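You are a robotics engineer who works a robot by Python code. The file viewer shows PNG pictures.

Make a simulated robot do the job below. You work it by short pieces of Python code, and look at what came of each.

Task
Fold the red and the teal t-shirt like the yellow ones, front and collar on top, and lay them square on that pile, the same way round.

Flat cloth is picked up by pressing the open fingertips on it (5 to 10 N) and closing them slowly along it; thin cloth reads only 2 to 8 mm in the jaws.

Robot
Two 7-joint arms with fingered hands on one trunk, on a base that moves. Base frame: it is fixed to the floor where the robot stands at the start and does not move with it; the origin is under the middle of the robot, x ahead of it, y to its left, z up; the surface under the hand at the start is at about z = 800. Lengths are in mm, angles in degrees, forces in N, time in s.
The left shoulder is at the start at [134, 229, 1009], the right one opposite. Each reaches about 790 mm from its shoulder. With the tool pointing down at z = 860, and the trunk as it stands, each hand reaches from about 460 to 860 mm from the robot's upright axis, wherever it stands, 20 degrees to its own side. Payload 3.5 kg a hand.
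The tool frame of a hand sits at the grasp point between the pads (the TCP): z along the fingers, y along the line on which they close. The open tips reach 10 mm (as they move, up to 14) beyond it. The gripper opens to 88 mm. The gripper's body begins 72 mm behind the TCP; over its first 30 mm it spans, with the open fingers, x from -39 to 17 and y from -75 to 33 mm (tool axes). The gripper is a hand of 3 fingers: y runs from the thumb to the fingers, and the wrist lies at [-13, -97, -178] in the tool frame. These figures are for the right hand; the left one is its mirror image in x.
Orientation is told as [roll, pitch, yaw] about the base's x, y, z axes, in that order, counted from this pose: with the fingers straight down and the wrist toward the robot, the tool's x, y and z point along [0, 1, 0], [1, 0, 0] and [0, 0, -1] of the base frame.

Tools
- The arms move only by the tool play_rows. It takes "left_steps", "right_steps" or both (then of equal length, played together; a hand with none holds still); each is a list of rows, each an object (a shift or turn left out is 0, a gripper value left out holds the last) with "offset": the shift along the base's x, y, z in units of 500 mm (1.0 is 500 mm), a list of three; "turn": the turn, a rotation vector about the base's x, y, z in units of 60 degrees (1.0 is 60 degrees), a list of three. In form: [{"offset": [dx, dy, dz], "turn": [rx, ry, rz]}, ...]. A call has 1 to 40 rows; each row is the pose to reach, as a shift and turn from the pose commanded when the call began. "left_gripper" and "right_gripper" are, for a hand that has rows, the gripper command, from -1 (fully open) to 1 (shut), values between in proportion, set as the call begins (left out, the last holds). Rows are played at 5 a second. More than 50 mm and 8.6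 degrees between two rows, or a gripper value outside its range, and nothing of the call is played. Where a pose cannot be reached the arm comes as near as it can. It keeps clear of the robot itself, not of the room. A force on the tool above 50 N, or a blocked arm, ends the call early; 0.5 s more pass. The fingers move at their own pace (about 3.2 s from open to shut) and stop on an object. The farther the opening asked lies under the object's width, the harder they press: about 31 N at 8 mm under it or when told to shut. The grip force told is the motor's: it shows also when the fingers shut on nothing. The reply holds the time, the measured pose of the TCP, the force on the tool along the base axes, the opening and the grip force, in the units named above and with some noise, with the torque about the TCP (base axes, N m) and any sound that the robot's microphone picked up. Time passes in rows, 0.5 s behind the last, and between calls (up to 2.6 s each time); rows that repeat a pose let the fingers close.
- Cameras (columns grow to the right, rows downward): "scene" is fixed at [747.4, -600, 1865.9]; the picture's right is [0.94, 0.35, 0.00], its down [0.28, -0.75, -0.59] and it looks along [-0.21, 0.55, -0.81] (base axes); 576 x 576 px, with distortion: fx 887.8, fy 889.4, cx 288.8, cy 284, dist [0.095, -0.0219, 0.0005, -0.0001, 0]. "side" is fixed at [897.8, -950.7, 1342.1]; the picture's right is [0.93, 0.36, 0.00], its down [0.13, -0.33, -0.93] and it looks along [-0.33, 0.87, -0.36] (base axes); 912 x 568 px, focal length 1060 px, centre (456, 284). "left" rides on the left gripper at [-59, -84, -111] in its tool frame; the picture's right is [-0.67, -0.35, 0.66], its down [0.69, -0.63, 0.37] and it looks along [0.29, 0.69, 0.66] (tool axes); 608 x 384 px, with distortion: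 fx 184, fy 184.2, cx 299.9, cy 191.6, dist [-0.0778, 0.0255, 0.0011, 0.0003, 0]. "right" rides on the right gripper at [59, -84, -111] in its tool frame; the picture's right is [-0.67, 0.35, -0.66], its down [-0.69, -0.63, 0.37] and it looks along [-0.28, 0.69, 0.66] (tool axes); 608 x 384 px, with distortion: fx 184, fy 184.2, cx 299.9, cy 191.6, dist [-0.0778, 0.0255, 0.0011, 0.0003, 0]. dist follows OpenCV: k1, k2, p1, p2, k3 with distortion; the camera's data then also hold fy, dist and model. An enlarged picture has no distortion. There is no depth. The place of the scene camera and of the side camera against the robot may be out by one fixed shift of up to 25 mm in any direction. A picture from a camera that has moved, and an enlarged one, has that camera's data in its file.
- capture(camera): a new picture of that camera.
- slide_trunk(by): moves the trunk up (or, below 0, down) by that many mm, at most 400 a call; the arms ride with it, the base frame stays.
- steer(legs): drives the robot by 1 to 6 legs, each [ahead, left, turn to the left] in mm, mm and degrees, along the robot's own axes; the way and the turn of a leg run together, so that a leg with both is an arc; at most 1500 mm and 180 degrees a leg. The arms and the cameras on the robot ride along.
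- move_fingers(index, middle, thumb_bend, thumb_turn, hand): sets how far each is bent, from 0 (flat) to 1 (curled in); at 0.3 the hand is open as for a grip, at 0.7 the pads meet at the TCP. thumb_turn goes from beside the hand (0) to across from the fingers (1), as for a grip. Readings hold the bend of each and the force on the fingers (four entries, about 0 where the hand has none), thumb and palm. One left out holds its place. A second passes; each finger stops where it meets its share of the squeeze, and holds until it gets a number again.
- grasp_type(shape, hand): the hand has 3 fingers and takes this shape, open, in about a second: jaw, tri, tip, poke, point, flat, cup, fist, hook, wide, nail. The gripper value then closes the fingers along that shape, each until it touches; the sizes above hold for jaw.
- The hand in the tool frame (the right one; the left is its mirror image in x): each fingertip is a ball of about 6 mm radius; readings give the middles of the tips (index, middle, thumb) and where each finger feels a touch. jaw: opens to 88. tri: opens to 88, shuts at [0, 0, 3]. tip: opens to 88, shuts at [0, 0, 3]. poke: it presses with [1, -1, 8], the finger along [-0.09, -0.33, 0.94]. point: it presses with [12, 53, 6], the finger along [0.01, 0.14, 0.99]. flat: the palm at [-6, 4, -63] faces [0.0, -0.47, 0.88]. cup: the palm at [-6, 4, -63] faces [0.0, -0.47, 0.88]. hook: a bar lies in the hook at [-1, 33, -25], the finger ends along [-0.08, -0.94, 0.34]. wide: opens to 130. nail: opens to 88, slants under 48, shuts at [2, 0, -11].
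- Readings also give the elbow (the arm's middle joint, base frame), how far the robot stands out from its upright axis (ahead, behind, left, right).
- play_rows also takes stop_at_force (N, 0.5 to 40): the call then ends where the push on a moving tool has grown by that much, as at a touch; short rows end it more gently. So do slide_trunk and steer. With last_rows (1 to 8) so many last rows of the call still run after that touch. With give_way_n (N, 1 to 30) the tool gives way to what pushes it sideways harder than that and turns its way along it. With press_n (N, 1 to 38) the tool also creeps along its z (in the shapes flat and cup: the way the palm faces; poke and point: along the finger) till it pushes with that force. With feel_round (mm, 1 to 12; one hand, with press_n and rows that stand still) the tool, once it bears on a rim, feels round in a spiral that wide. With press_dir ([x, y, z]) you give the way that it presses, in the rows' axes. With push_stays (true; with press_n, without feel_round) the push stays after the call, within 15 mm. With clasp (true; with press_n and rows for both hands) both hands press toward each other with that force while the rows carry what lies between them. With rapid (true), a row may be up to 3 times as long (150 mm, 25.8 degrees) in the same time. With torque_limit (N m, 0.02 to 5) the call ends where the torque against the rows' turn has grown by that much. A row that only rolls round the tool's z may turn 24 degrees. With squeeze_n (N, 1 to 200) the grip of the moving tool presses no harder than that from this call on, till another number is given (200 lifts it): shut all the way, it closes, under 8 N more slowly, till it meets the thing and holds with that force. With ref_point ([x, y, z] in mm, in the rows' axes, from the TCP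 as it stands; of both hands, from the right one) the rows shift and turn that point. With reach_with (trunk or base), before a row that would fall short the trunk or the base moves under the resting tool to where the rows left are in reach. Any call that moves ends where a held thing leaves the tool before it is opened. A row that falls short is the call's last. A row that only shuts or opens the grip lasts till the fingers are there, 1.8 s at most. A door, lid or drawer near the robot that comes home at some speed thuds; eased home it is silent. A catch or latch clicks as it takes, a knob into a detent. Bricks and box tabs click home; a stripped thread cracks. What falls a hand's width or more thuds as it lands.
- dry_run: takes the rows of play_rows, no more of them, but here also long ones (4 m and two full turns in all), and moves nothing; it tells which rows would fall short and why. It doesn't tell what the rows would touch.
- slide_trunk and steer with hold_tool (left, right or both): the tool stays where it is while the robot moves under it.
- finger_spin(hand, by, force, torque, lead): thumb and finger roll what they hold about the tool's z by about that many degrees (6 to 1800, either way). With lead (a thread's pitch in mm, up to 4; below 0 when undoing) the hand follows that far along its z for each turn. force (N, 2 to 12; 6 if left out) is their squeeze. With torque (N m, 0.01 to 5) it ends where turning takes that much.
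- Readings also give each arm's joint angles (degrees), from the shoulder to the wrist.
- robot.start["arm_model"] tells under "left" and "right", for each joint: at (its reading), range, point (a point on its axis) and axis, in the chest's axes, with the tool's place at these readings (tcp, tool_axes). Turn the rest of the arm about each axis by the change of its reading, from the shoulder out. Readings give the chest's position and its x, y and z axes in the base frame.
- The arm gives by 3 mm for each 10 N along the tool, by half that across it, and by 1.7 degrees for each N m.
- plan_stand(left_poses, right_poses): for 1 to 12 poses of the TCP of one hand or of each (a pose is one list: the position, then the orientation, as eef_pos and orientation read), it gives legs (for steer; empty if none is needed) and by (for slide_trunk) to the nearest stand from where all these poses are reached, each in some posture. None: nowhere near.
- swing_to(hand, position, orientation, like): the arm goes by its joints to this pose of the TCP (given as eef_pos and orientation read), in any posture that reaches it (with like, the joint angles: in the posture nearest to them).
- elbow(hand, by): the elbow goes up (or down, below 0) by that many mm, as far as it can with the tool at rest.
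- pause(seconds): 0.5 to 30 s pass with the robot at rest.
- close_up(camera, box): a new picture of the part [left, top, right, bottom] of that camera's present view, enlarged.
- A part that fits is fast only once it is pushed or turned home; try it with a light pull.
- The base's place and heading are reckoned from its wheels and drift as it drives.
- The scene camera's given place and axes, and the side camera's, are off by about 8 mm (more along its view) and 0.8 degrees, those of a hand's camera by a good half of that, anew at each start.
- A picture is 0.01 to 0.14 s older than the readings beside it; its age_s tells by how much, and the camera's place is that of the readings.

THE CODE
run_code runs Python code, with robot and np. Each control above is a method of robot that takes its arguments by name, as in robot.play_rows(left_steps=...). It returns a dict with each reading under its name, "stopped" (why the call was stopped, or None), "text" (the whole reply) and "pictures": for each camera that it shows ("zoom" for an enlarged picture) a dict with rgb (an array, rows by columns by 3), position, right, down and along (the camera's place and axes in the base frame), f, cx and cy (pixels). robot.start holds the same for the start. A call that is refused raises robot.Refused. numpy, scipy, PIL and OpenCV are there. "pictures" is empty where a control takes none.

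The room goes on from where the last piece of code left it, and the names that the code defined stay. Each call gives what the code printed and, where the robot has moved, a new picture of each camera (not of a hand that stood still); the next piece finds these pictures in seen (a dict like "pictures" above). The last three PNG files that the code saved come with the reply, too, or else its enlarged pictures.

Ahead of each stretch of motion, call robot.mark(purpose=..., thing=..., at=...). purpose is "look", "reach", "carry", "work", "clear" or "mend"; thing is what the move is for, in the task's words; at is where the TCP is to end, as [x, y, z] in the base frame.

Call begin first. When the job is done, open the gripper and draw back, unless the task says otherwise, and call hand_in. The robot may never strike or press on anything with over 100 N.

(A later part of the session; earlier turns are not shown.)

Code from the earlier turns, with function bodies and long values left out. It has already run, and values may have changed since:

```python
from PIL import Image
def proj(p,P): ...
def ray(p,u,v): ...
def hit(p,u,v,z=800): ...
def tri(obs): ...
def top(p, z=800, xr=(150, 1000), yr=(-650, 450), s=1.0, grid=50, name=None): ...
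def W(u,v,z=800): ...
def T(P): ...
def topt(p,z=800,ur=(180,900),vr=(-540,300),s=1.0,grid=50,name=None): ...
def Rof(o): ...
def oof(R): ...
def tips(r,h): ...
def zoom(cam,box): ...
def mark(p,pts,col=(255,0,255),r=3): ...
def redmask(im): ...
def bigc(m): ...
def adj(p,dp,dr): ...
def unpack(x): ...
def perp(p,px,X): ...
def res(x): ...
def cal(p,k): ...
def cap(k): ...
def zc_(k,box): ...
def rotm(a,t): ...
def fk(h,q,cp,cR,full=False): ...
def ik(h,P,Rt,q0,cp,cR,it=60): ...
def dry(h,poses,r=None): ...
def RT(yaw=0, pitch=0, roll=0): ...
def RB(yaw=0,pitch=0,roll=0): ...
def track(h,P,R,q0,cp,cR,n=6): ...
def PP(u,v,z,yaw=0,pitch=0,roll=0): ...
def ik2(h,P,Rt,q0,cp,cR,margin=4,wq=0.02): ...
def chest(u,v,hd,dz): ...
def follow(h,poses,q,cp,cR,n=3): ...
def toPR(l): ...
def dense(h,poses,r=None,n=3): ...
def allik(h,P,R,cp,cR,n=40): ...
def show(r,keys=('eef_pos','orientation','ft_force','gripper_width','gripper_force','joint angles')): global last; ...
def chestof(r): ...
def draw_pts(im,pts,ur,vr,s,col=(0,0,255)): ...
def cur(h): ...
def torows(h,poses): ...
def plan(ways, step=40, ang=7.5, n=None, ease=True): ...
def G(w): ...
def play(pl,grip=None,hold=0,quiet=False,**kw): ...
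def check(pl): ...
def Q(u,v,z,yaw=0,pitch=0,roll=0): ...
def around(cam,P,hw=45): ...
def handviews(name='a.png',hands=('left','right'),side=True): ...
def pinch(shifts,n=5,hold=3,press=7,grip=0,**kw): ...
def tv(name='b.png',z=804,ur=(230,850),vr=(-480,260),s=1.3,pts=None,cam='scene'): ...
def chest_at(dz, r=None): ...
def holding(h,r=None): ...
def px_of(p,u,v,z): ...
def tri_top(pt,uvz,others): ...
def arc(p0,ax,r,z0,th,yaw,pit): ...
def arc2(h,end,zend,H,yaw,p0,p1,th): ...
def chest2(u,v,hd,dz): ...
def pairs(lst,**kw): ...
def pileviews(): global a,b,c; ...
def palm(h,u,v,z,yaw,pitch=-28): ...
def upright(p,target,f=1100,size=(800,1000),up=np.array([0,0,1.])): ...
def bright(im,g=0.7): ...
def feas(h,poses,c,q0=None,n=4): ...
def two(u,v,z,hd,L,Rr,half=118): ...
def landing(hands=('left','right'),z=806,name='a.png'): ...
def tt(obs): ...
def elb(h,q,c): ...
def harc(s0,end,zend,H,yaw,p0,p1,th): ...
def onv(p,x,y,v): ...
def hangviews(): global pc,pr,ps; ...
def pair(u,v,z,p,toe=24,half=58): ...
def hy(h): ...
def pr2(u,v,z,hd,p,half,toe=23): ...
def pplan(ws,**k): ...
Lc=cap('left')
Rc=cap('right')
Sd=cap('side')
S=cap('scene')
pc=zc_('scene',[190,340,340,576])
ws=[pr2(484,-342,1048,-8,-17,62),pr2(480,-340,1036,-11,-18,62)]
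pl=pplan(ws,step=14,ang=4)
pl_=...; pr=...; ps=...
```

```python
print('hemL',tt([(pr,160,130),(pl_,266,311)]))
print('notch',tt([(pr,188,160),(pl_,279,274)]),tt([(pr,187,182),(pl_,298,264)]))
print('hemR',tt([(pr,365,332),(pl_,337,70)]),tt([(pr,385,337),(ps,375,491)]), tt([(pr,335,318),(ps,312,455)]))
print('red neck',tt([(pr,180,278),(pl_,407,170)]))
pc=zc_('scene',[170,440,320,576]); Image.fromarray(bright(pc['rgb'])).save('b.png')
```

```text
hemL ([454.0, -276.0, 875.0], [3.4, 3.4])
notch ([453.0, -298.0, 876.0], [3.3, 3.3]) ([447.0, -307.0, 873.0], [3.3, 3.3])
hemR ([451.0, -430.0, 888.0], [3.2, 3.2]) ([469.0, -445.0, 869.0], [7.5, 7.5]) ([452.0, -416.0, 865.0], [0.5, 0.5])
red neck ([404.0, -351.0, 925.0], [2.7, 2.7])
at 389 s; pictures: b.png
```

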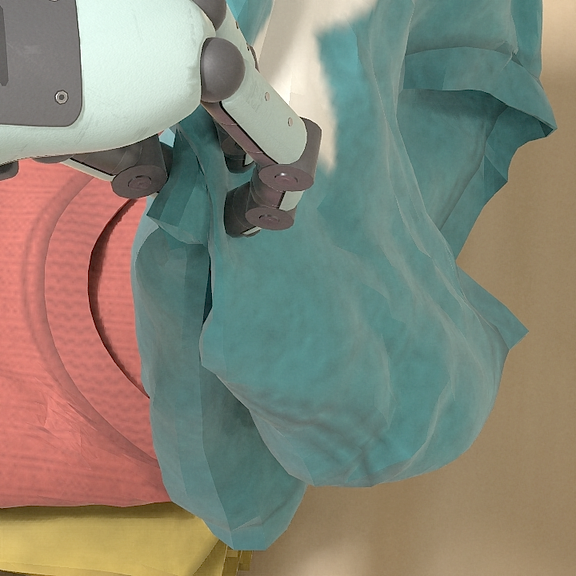

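```python
robot.mark(purpose="carry",thing="teal t-shirt onto the pile",at=list(W(315,-422,900)))
ws=[pr2(482,-341,1023,-10,-19,62),pr2(450,-345,1019,-7,-21,62),pr2(402,-352,1005,-3,-24,62),pr2(358,-358,977,0,-27,62),pr2(328,-360,940,1.5,-29,62),pr2(314,-360,905,2,-30,62)]
pl=pplan(ws,step=22,ang=4)
if check(pl):
    r=play(pl); print(holding('left'),holding('right'),T(last['right_elbow']))
    ps=zc_('side',[100,340,460,568]); Image.fromarray(bright(ps['rgb'])).save('a.png')
    Image.fromarray(topt(zc_('scene',[30,376,290,576]),z=885,ur=(230,530),vr=(-480,-230),s=3)).save('b.png')
```

```text
dry: every row is in reach
stopped: None clock 392.1 base [-137.6, -237.9, 9.8]
left uvz [312.0, -297.5, 904.1] orientation=[0.6, -30.0, -5.8] ft_force=[0.9, -1.3, -0.6] gripper_width=0.0 gripper_force=30.9 joint angles=[67.7, 27.1, -70.3, 111.6, 27.4, -97.9, 110.0]
right uvz [315.7, -422.0, 905.8] orientation=[0.4, -30.1, 40.3] ft_force=[1.1, 1.4, 4.0] gripper_width=0.0 gripper_force=30.7 joint angles=[29.7, 58.2, -28.1, 120.5, 43.7, -43.4, 43.1]
  > left joints allow a turn about the tool's z of: [130.0, -70.0]
  > right joints allow a turn about the tool's z of: [100.0, -20.0]
14.1 13.8 [ -61.35614098 -683.91258503  979.        ]
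at 393 s; pictures: scene, right, left, side, a.png, b.png
```

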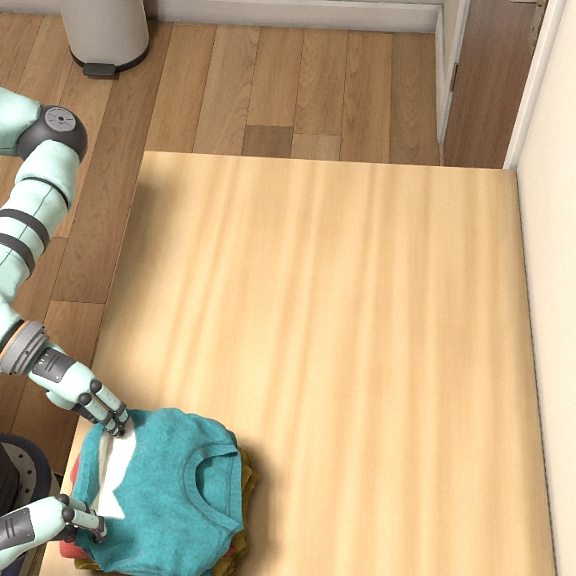

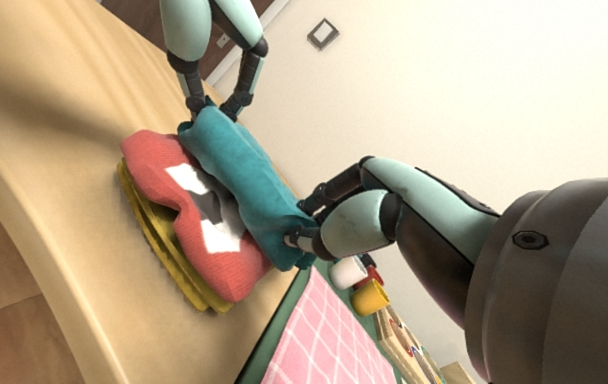

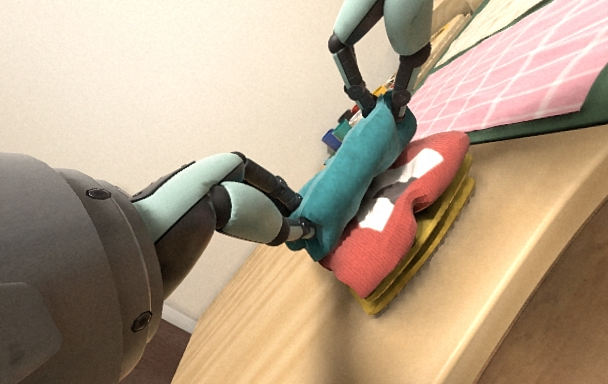

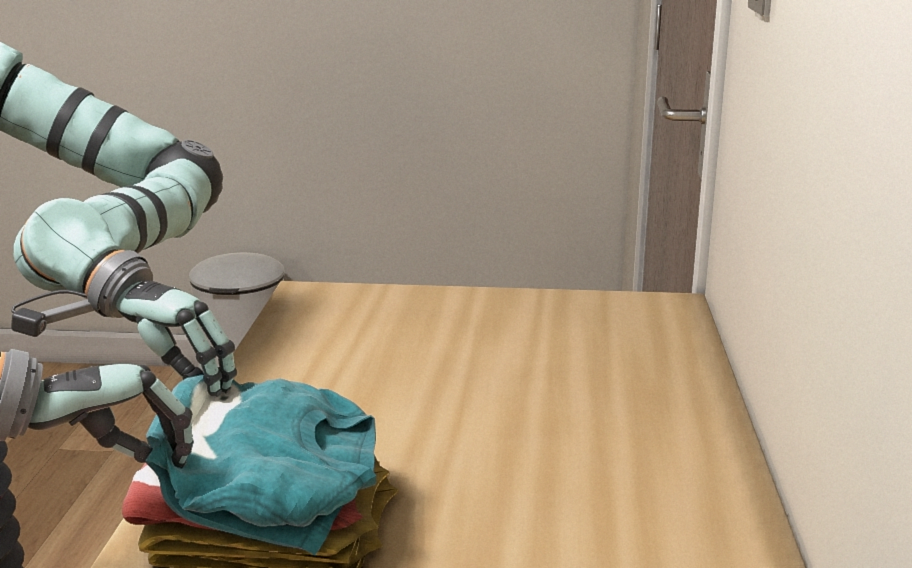

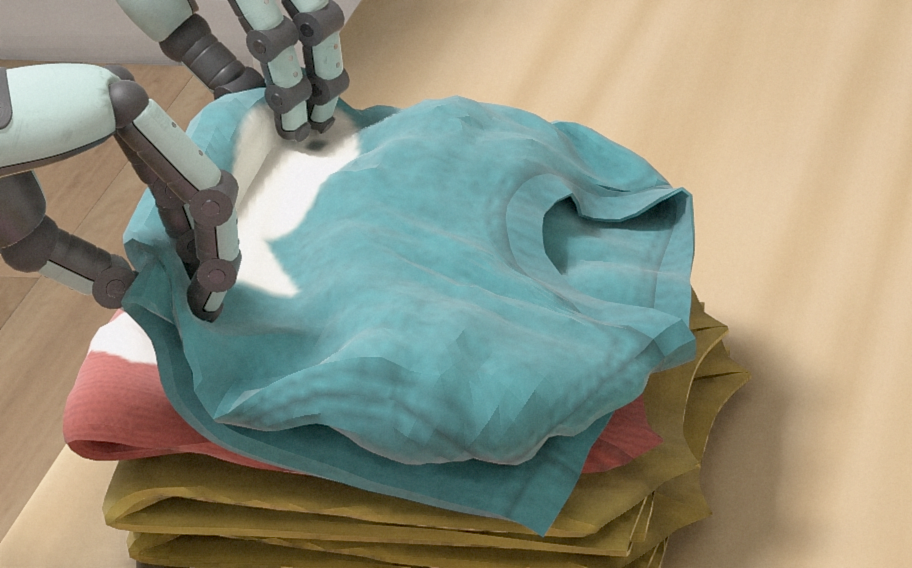

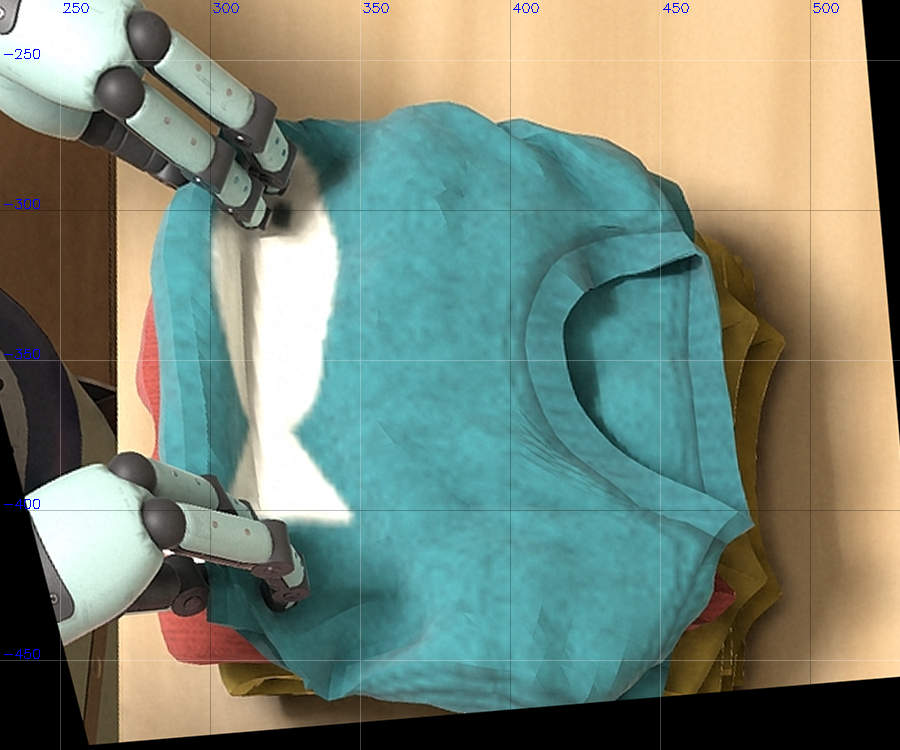

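```python
pc=zc_('scene',[50,396,270,576]); Image.fromarray(bright(pc['rgb'])).save('b.png')
pr=zc_('right',[100,90,330,330]); pl_=zc_('left',[270,80,490,330])
Image.fromarray(np.vstack([bright(pl_['rgb'],0.9),bright(pr['rgb'],0.9)])).save('a.png')
for z in (835,845,855): print('hem corner',z,T(hit(ps,544,535,z=z)).round())
for z in (860,870,880): print('right bulge',z,T(hit(ps,500,464,z=z)).round(),T(hit(ps,215,420,z=z)).round())
```

```text
hem corner 835 [ 439. -448.  835.]
hem corner 845 [ 442. -462.  845.]
hem corner 855 [ 446. -476.  855.]
right bulge 860 [ 425. -447.  860.] [ 328. -431.  860.]
right bulge 870 [ 429. -462.  870.] [ 334. -446.  870.]
right bulge 880 [ 433. -476.  880.] [ 340. -461.  880.]
at 393 s; pictures: b.png, a.png
```

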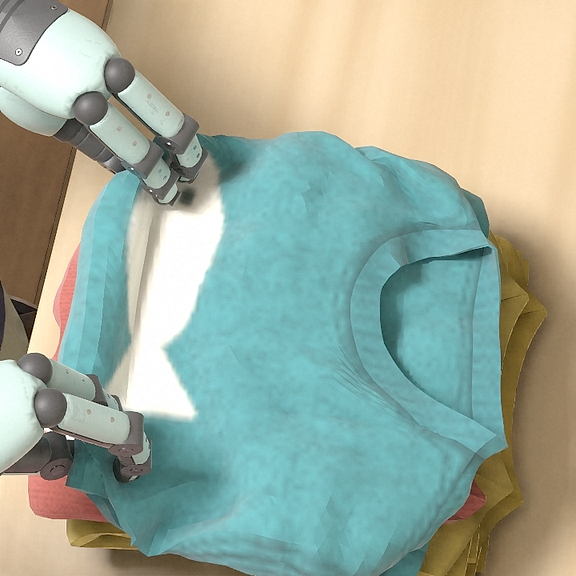

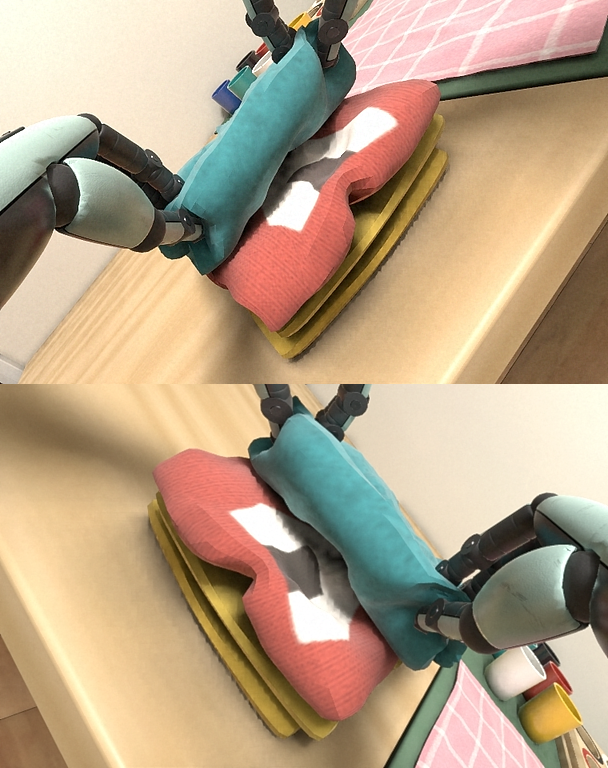

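```python
pl=plan({'left':[Q(316,-296,887,-21,-28)],'right':[Q(314,-419,887,25,-28)]},step=10)
r=play(pl)
robot.mark(purpose="clear",thing="teal t-shirt",at=list(W(275,-450,975)))
pl=plan({'left':[Q(310,-295,889,-21,-25),Q(285,-290,892,-21,-18),Q(268,-284,912,-21,-12),Q(275,-250,985,-28,-4)],
         'right':[Q(308,-420,889,25,-25),Q(283,-425,892,25,-18),Q(266,-432,912,25,-12),Q(272,-465,985,30,-4)]},step=18)
pl={h:[cur(h)]*2+p for h,p in pl.items()}
def look():
    global ps,pc
    ps=zc_('side',[100,340,460,568]); Image.fromarray(bright(ps['rgb'])).save('a.png')
    pc=zc_('scene',[30,376,290,576]); Image.fromarray(topt(pc,z=885,ur=(230,530),vr=(-480,-230),s=3)).save('b.png')
if check(pl):
    r=play(pl,{'left':32,'right':32}); print(T(last['right_elbow'])); look()
```

```text
stopped: None clock 393.4 base [-137.6, -237.9, 9.8]
left uvz [315.5, -296.2, 887.5] orientation=[-0.3, -28.2, -4.9] ft_force=[0.6, -1.9, -0.1] gripper_width=0.0 gripper_force=31.2 joint angles=[66.7, 26.9, -70.6, 109.4, 27.0, -95.6, 109.7]
right uvz [314.4, -418.6, 887.7] orientation=[-0.1, -28.0, 40.9] ft_force=[-0.4, 1.4, 3.2] gripper_width=0.0 gripper_force=31.0 joint angles=[30.0, 57.1, -30.1, 119.2, 43.4, -44.1, 42.3]
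  > left joints allow a turn about the tool's z of: [140.0, -70.0]
  > right joints allow a turn about the tool's z of: [100.0, -20.0]
dry: every row is in reach
stopped: None clock 397.0 base [-137.6, -237.9, 9.8]
left uvz [275.9, -250.1, 985.2] orientation=[0.0, -4.1, -12.3] ft_force=[0.3, 0.6, -0.7] gripper_width=32.5 gripper_force=0.0 joint angles=[75.8, 33.8, -50.7, 117.7, 81.1, -115.0, 100.4]
right uvz [272.1, -464.5, 985.0] orientation=[0.0, -4.0, 45.7] ft_force=[-0.7, 0.1, 1.0] gripper_width=31.1 gripper_force=0.0 joint angles=[52.9, 77.6, -32.9, 120.7, 96.7, -71.3, 39.0]
  > left joints allow a turn about the tool's z of: [140.0, -50.0]
  > right joints allow a turn about the tool's z of: [80.0, -90.0]
[ -32.65244792 -714.83341951 1110.        ]
at 397 s; pictures: scene, right, left, side, a.png, b.png
```

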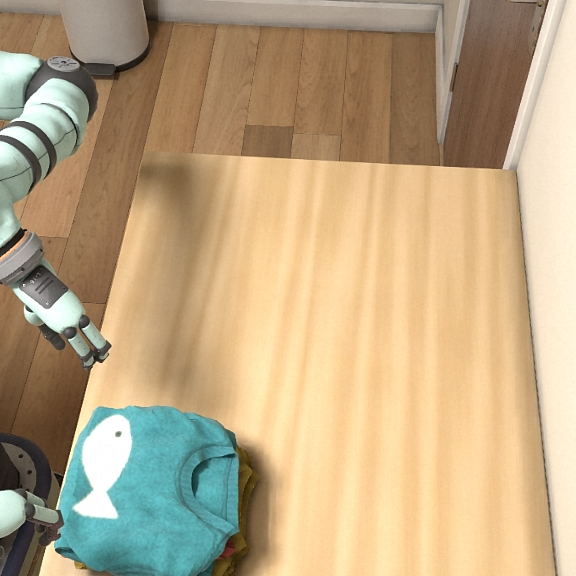

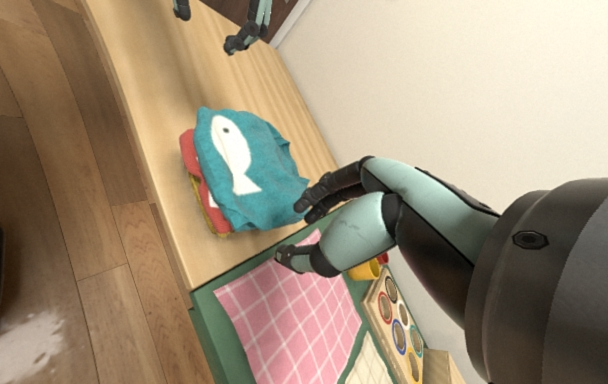

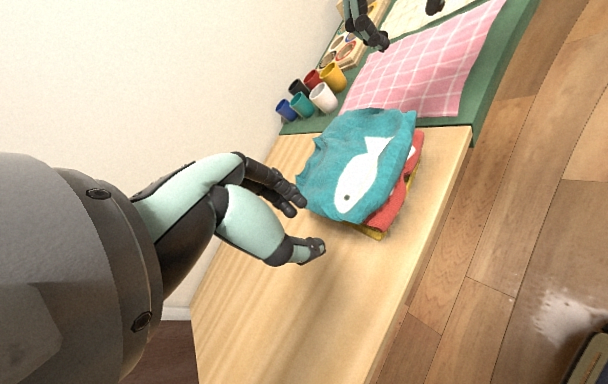

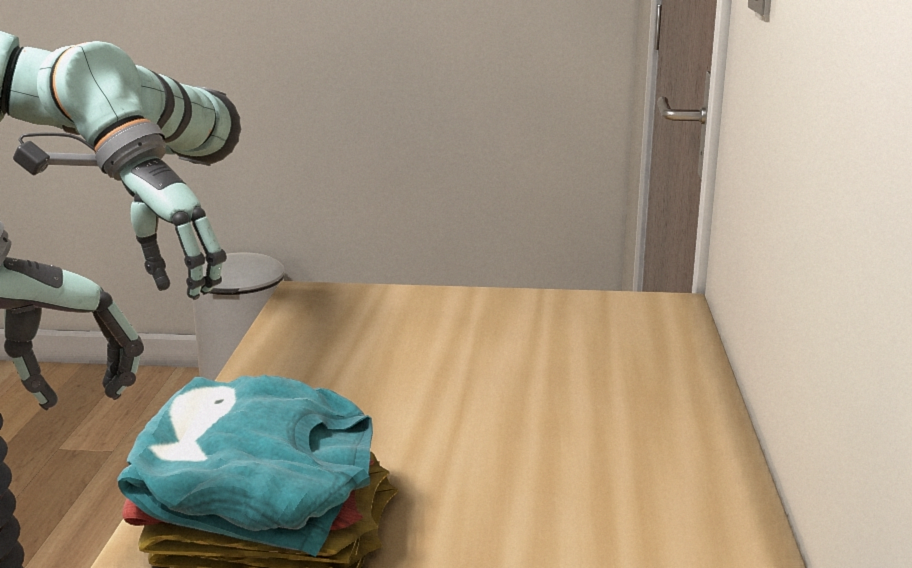

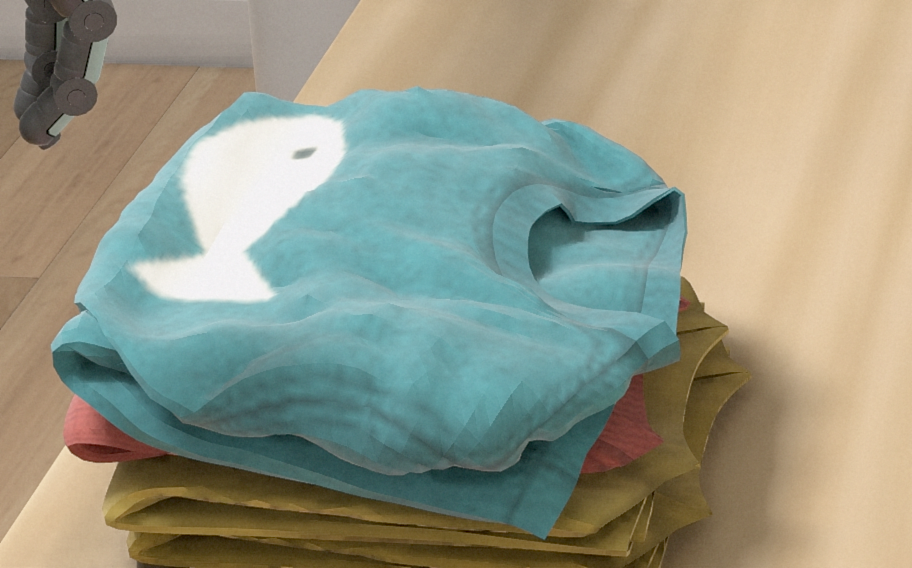

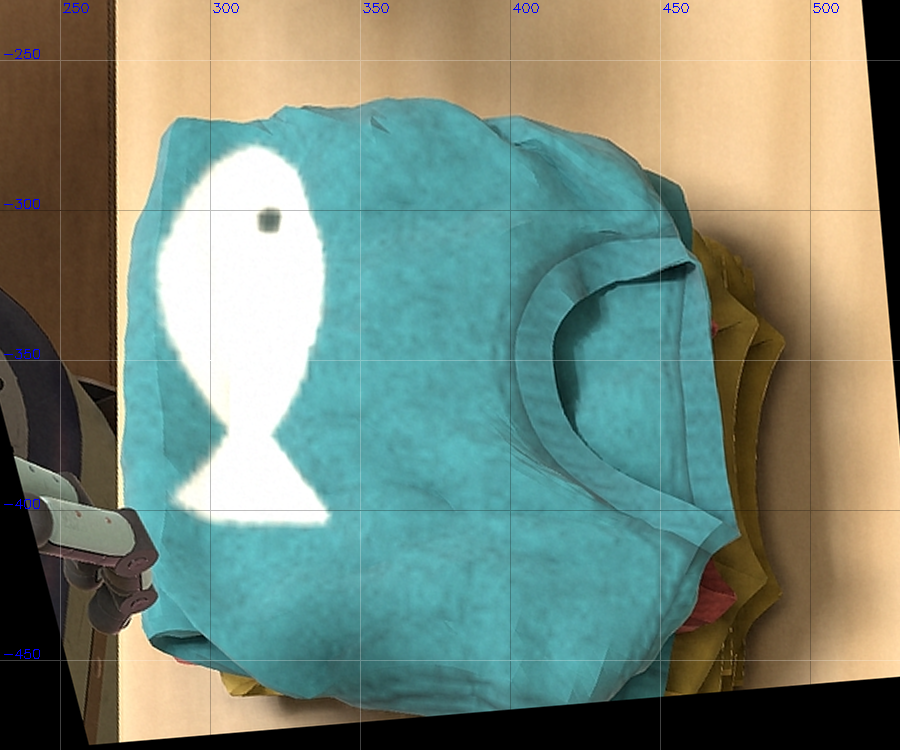

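```python
pl_=zc_('left',[285,95,435,250]); pr=zc_('right',[165,95,325,250]); pc=zc_('scene',[45,396,265,576])
Image.fromarray(bright(pl_['rgb'],0.9)).resize((1216,768),Image.LANCZOS).save('a.png'); Image.fromarray(bright(pr['rgb'],0.9)).resize((1216,768),Image.LANCZOS).save('c.png'); Image.fromarray(bright(pc['rgb'],0.9)).resize((864,864),Image.LANCZOS).save('b.png')
print(T(pl_['position']),T(pr['position']),T(pc['position']),T(ps['position']))
```

```text
[ 165.94289222 -258.86190628 1089.6       ] [ 163.38304729 -459.76453741 1089.8       ] [ 569.51946443 -759.10048756 1842.48264023] [  611.46838134 -1143.30792846  1334.83114119]
at 397 s; pictures: a.png, c.png, b.png
```

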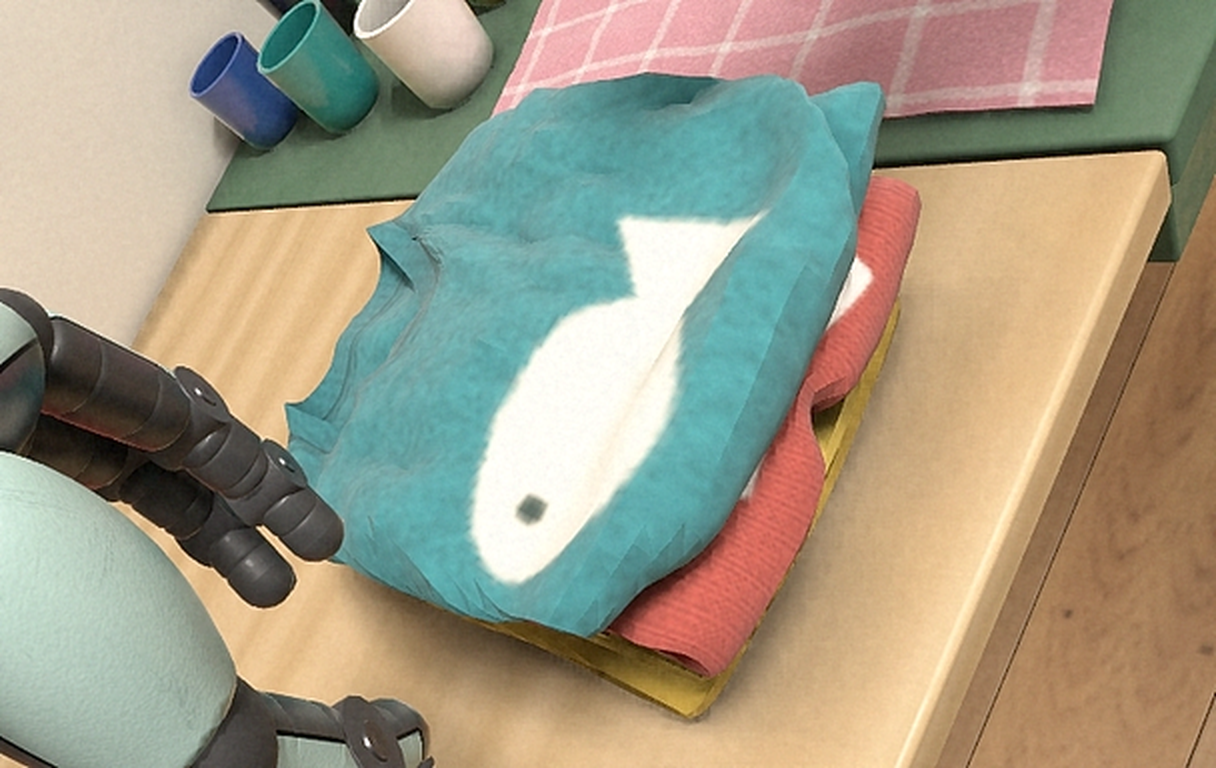

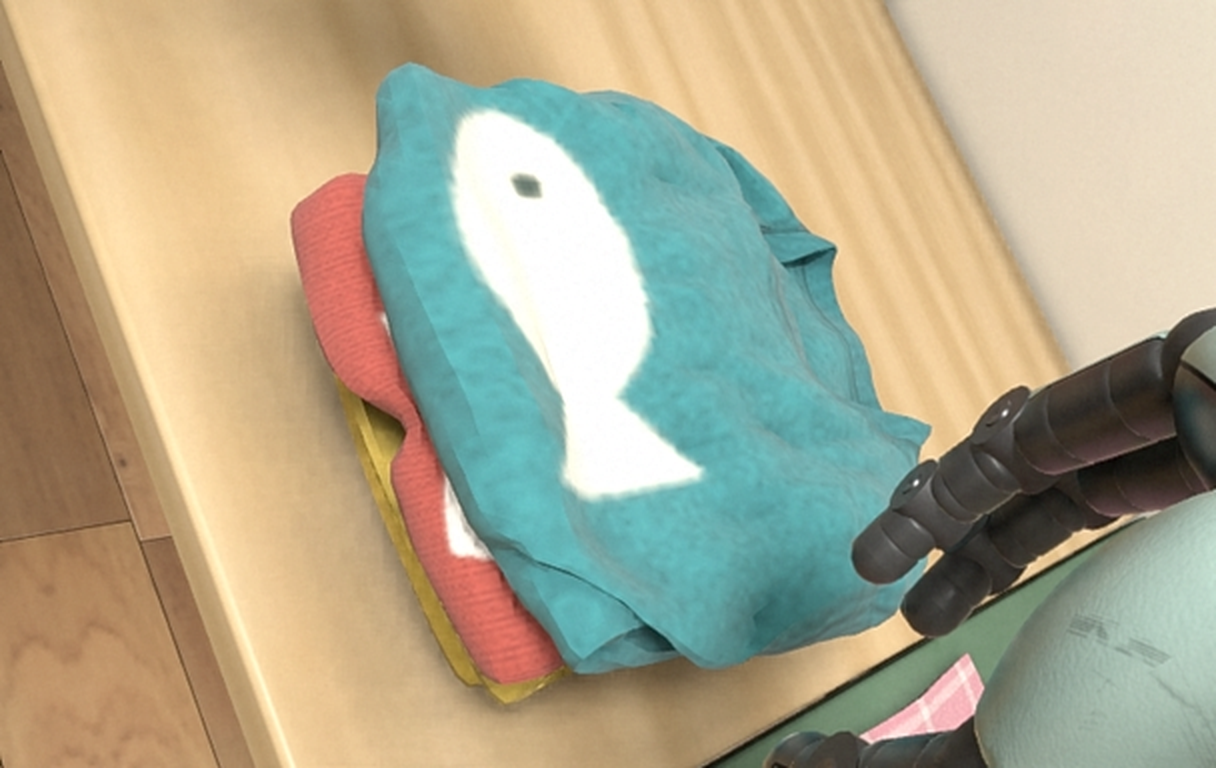

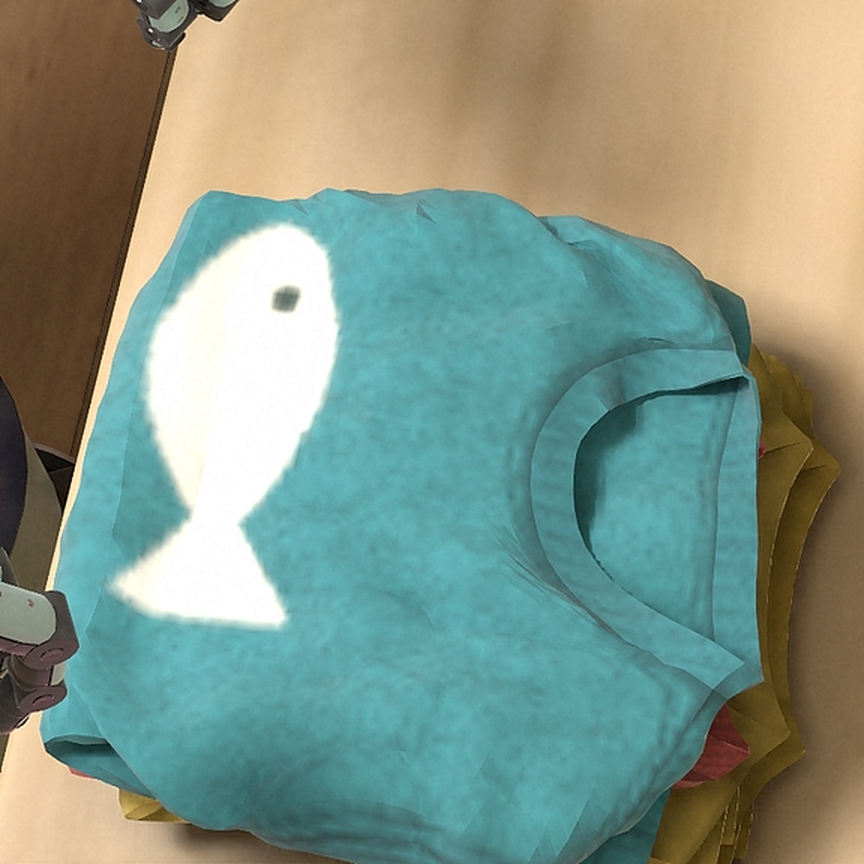

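```python
def o4(l=None,r=None,c=None,s=None):
    o=[]
    if l: o.append((pl_,l[0]/2,l[1]/2))
    if r: o.append((pr,r[0]/2,r[1]/2))
    if c: o.append((pc,c[0]/1.5,c[1]/1.5))
    if s: o.append((ps,*s))
    return tt(o)
print('eye',o4((531,510),(526,186),(286,299),(305,153)))
print('tail tip far',o4((620,219),(703,472),(286,625),(275,297)))
print('collar L',o4((286,404),(836,248),(750,375),(683,192)))
print('collar R',o4((367,229),(932,428),(762,682),(679,358)))
print('neck front',o4(None,None,(574,480),(528,252)))
print('fold L',o4((595,635),(412,64),(212,191),(245,93)))
print('fold R',o4((880,88),(578,672),(45,748),(53,345)))
print('R mid corner',o4((790,78),(712,668),(175,822),(185,420)))
print('R bulge',o4(None,None,(400,866),(420,472)))
print('L bulge',o4(None,(610,91),(450,190),(418,88)))
print('L shoulder',o4(None,(725,145),(575,216),(555,120)))
print('yellow near R',o4(None,(505,702),(125,818),(105,525)), 'near L',o4((692,716),None,None,None) if 0 else T(hit(pl_,346,358,z=803)).round())
print('red near R',o4((915,190),(500,683),(72,772),(66,440)))
```

```text
eye ([321.0, -304.0, 892.0], [1.0, 2.6, 2.5, 0.6])
tail tip far ([341.0, -403.0, 890.0], [0.9, 2.2, 2.6, 0.6])
collar L ([462.0, -317.0, 889.0], [0.8, 1.6, 1.1, 1.1])
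collar R ([477.0, -406.0, 881.0], [2.6, 4.4, 1.6, 3.8])
neck front ([415.0, -353.0, 882.0], [0.2, 0.2])
fold L ([291.0, -276.0, 900.0], [6.8, 4.9, 3.5, 0.9])
fold R ([281.0, -443.0, 889.0], [1.3, 2.8, 2.8, 3.5])
R mid corner ([322.0, -458.0, 877.0], [5.9, 2.5, 3.0, 7.1])
R bulge ([392.0, -460.0, 864.0], [11.4, 11.4])
L bulge ([361.0, -270.0, 903.0], [2.3, 5.8, 4.6])
L shoulder ([408.0, -278.0, 898.0], [1.8, 3.7, 2.7])
yellow near R ([290.0, -440.0, 823.0], [1.6, 2.4, 1.1]) near L [ 299. -275.  803.]
red near R ([279.0, -437.0, 852.0], [1.0, 2.5, 2.8, 1.8])
at 397 s; pictures: none, as the robot has not moved
```

```python
robot.mark(purpose="work",thing="teal t-shirt (square it on the pile)",at=list(W(388,-453,856)))
pl=plan({'right':[Q(340,-492,955,14,-2),Q(386,-495,895,2,0),Q(388,-490,858,-2,0)],
         'left':[Q(335,-238,965,-14,-2),Q(378,-236,910,-3,0),Q(380,-240,876,0,0)]},step=30)
pl2={'right':[Q(388,-490+37*k,857,-2,0) for k in np.linspace(0.2,1,5)],'left':[Q(380,-240-29*k,876,0,0) for k in np.linspace(0.2,1,5)]}
if check({h:pl[h]+pl2[h] for h in pl}):
    r=play(pl,{'left':60,'right':60}); print(T(last['right_elbow']))
    landing(z=860)
```

```text
dry: every row is in reach
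stopped: None clock 398.9 base [-137.6, -237.9, 9.8]
left uvz [380.0, -239.7, 875.7] orientation=[0.2, 0.3, 15.5] ft_force=[-0.8, 0.0, -0.6] gripper_width=58.8 gripper_force=0.1 joint angles=[72.4, 24.7, -57.0, 87.9, 65.0, -108.2, 107.9]
right uvz [387.8, -489.9, 857.4] orientation=[0.2, 0.1, 13.7] ft_force=[0.4, 0.9, -0.4] gripper_width=59.9 gripper_force=0.0 joint angles=[57.4, 54.7, -46.8, 92.7, 67.2, -76.2, 66.0]
  > left joints allow a turn about the tool's z of: [130.0, -70.0]
  > right joints allow a turn about the tool's z of: [80.0, -100.0]
[  42.4848347  -650.77572083 1035.        ]
left [[416.0, -245.0, 860.0], [416.0, -231.0, 860.0], [343.0, -239.0, 860.0]]
right [[423.0, -486.0, 860.0], [424.0, -501.0, 860.0], [350.0, -489.0, 860.0]]
at 399 s; pictures: scene, right, left, side, a.png
```

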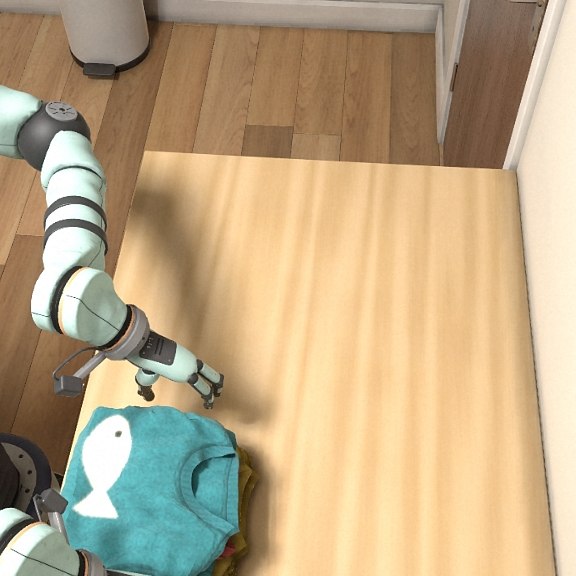

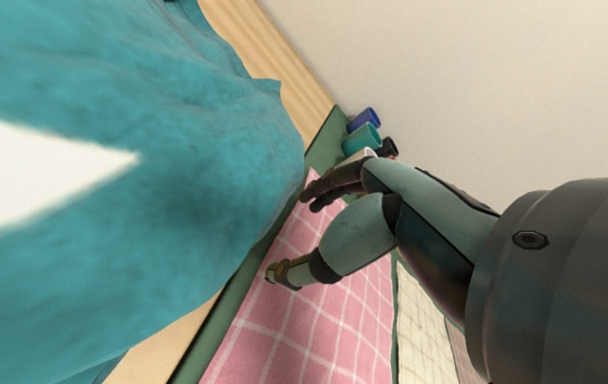

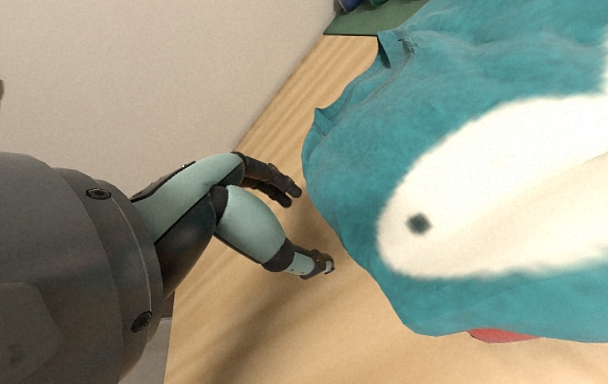

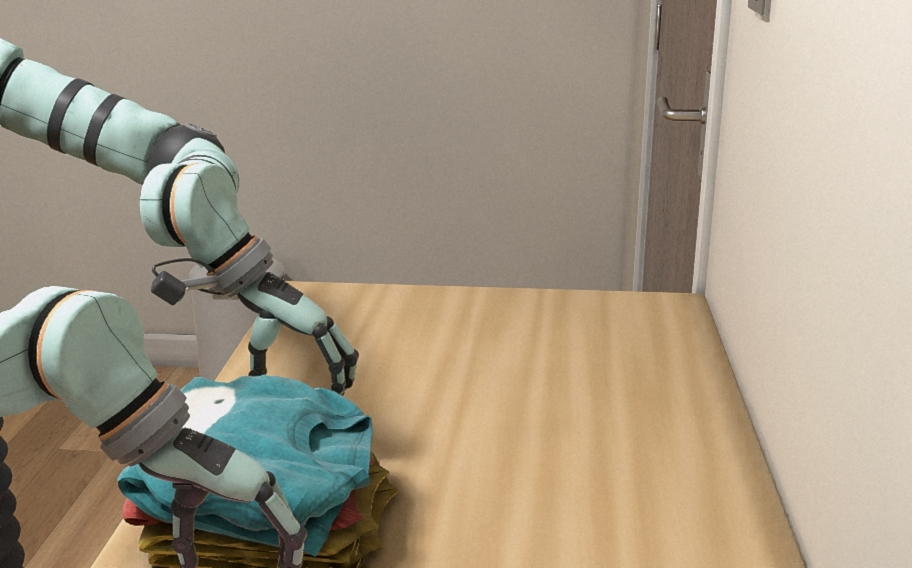

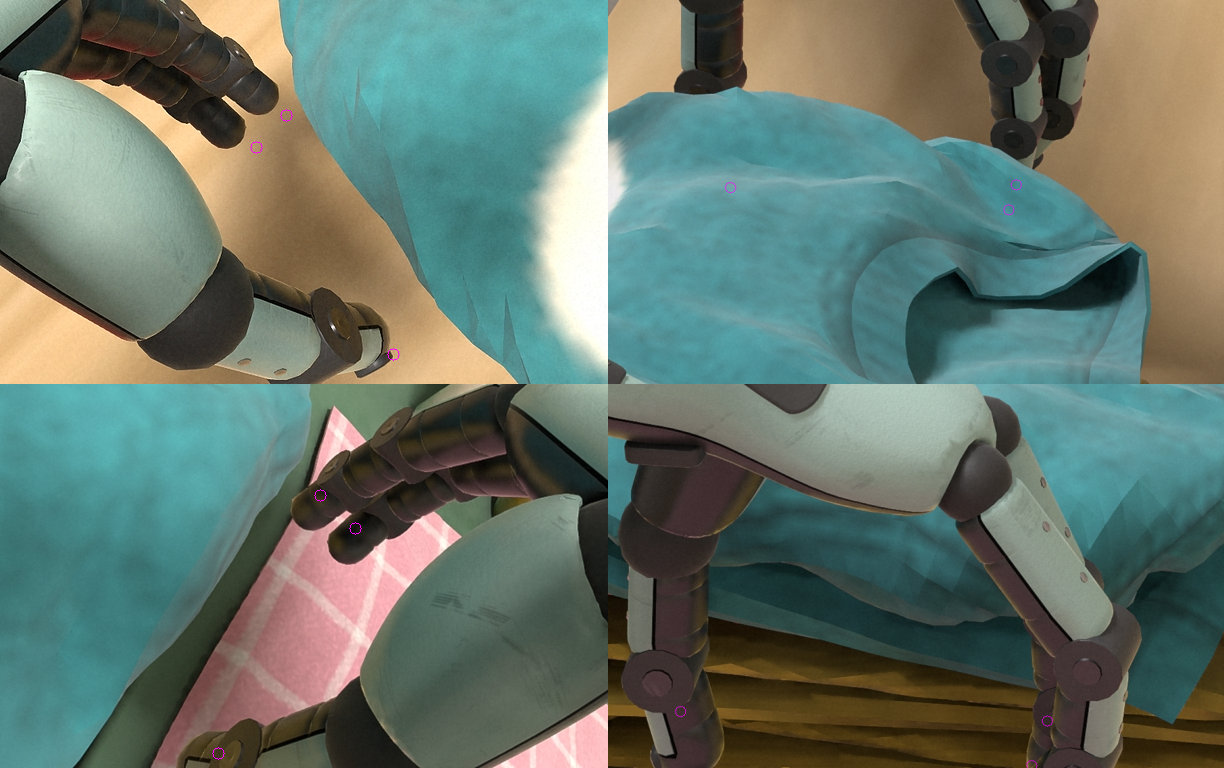

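```python
pl={'right':[Q(388,-490+38*k,858,-2,0) for k in np.linspace(0.2,1,5)],'left':[Q(380,-240-31*k,876,0,0) for k in np.linspace(0.2,1,5)]}
r=play(pl,hold=1)
Image.fromarray(topt(zc_('scene',[30,376,290,576]),z=885,ur=(230,530),vr=(-480,-230),s=3)).save('c.png')
robot.mark(purpose="clear",thing="teal t-shirt",at=list(W(300,-510,1010)))
pl=plan({'right':[Q(388,-478,862,-2,0),Q(380,-498,915,2,0),Q(300,-510,1010,20,0)],
         'left':[Q(380,-245,880,0,0),Q(372,-222,930,-4,0),Q(320,-170,1010,-25,0)]},step=25)
if check(pl):
    r=play(pl); look()
```

```text
stopped: None clock 400.3 base [-137.6, -237.9, 9.8]
left uvz [379.6, -271.4, 876.4] orientation=[0.0, -0.2, 15.8] ft_force=[-0.8, 0.9, -0.4] gripper_width=58.8 gripper_force=0.1 joint angles=[74.6, 19.4, -57.7, 82.4, 63.5, -107.9, 108.8]
right uvz [388.0, -453.0, 858.6] orientation=[-0.3, 0.1, 13.7] ft_force=[0.3, -0.1, 0.4] gripper_width=59.9 gripper_force=0.0 joint angles=[59.4, 50.6, -48.4, 94.0, 65.4, -81.0, 71.9]
  > left joints allow a turn about the tool's z of: [120.0, -70.0]
  > right joints allow a turn about the tool's z of: [80.0, -110.0]
dry: every row is in reach
stopped: None clock 402.8 base [-137.6, -237.9, 9.8]
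left uvz [319.8, -169.6, 1009.2] orientation=[-0.2, 0.2, -9.2] ft_force=[-0.1, -0.2, 0.4] gripper_width=58.8 gripper_force=0.0 joint angles=[74.2, 45.9, -43.0, 115.0, 91.3, -112.0, 89.9]
right uvz [300.5, -509.3, 1010.1] orientation=[0.2, -0.1, 35.9] ft_force=[-1.0, 0.1, 0.8] gripper_width=59.9 gripper_force=0.0 joint angles=[59.3, 78.1, -34.3, 111.5, 102.1, -79.9, 43.9]
  > left joints allow a turn about the tool's z of: [120.0, -100.0]
  > right joints allow a turn about the tool's z of: [90.0, -90.0]
at 403 s; pictures: scene, right, left, side, c.png, a.png, b.png
```

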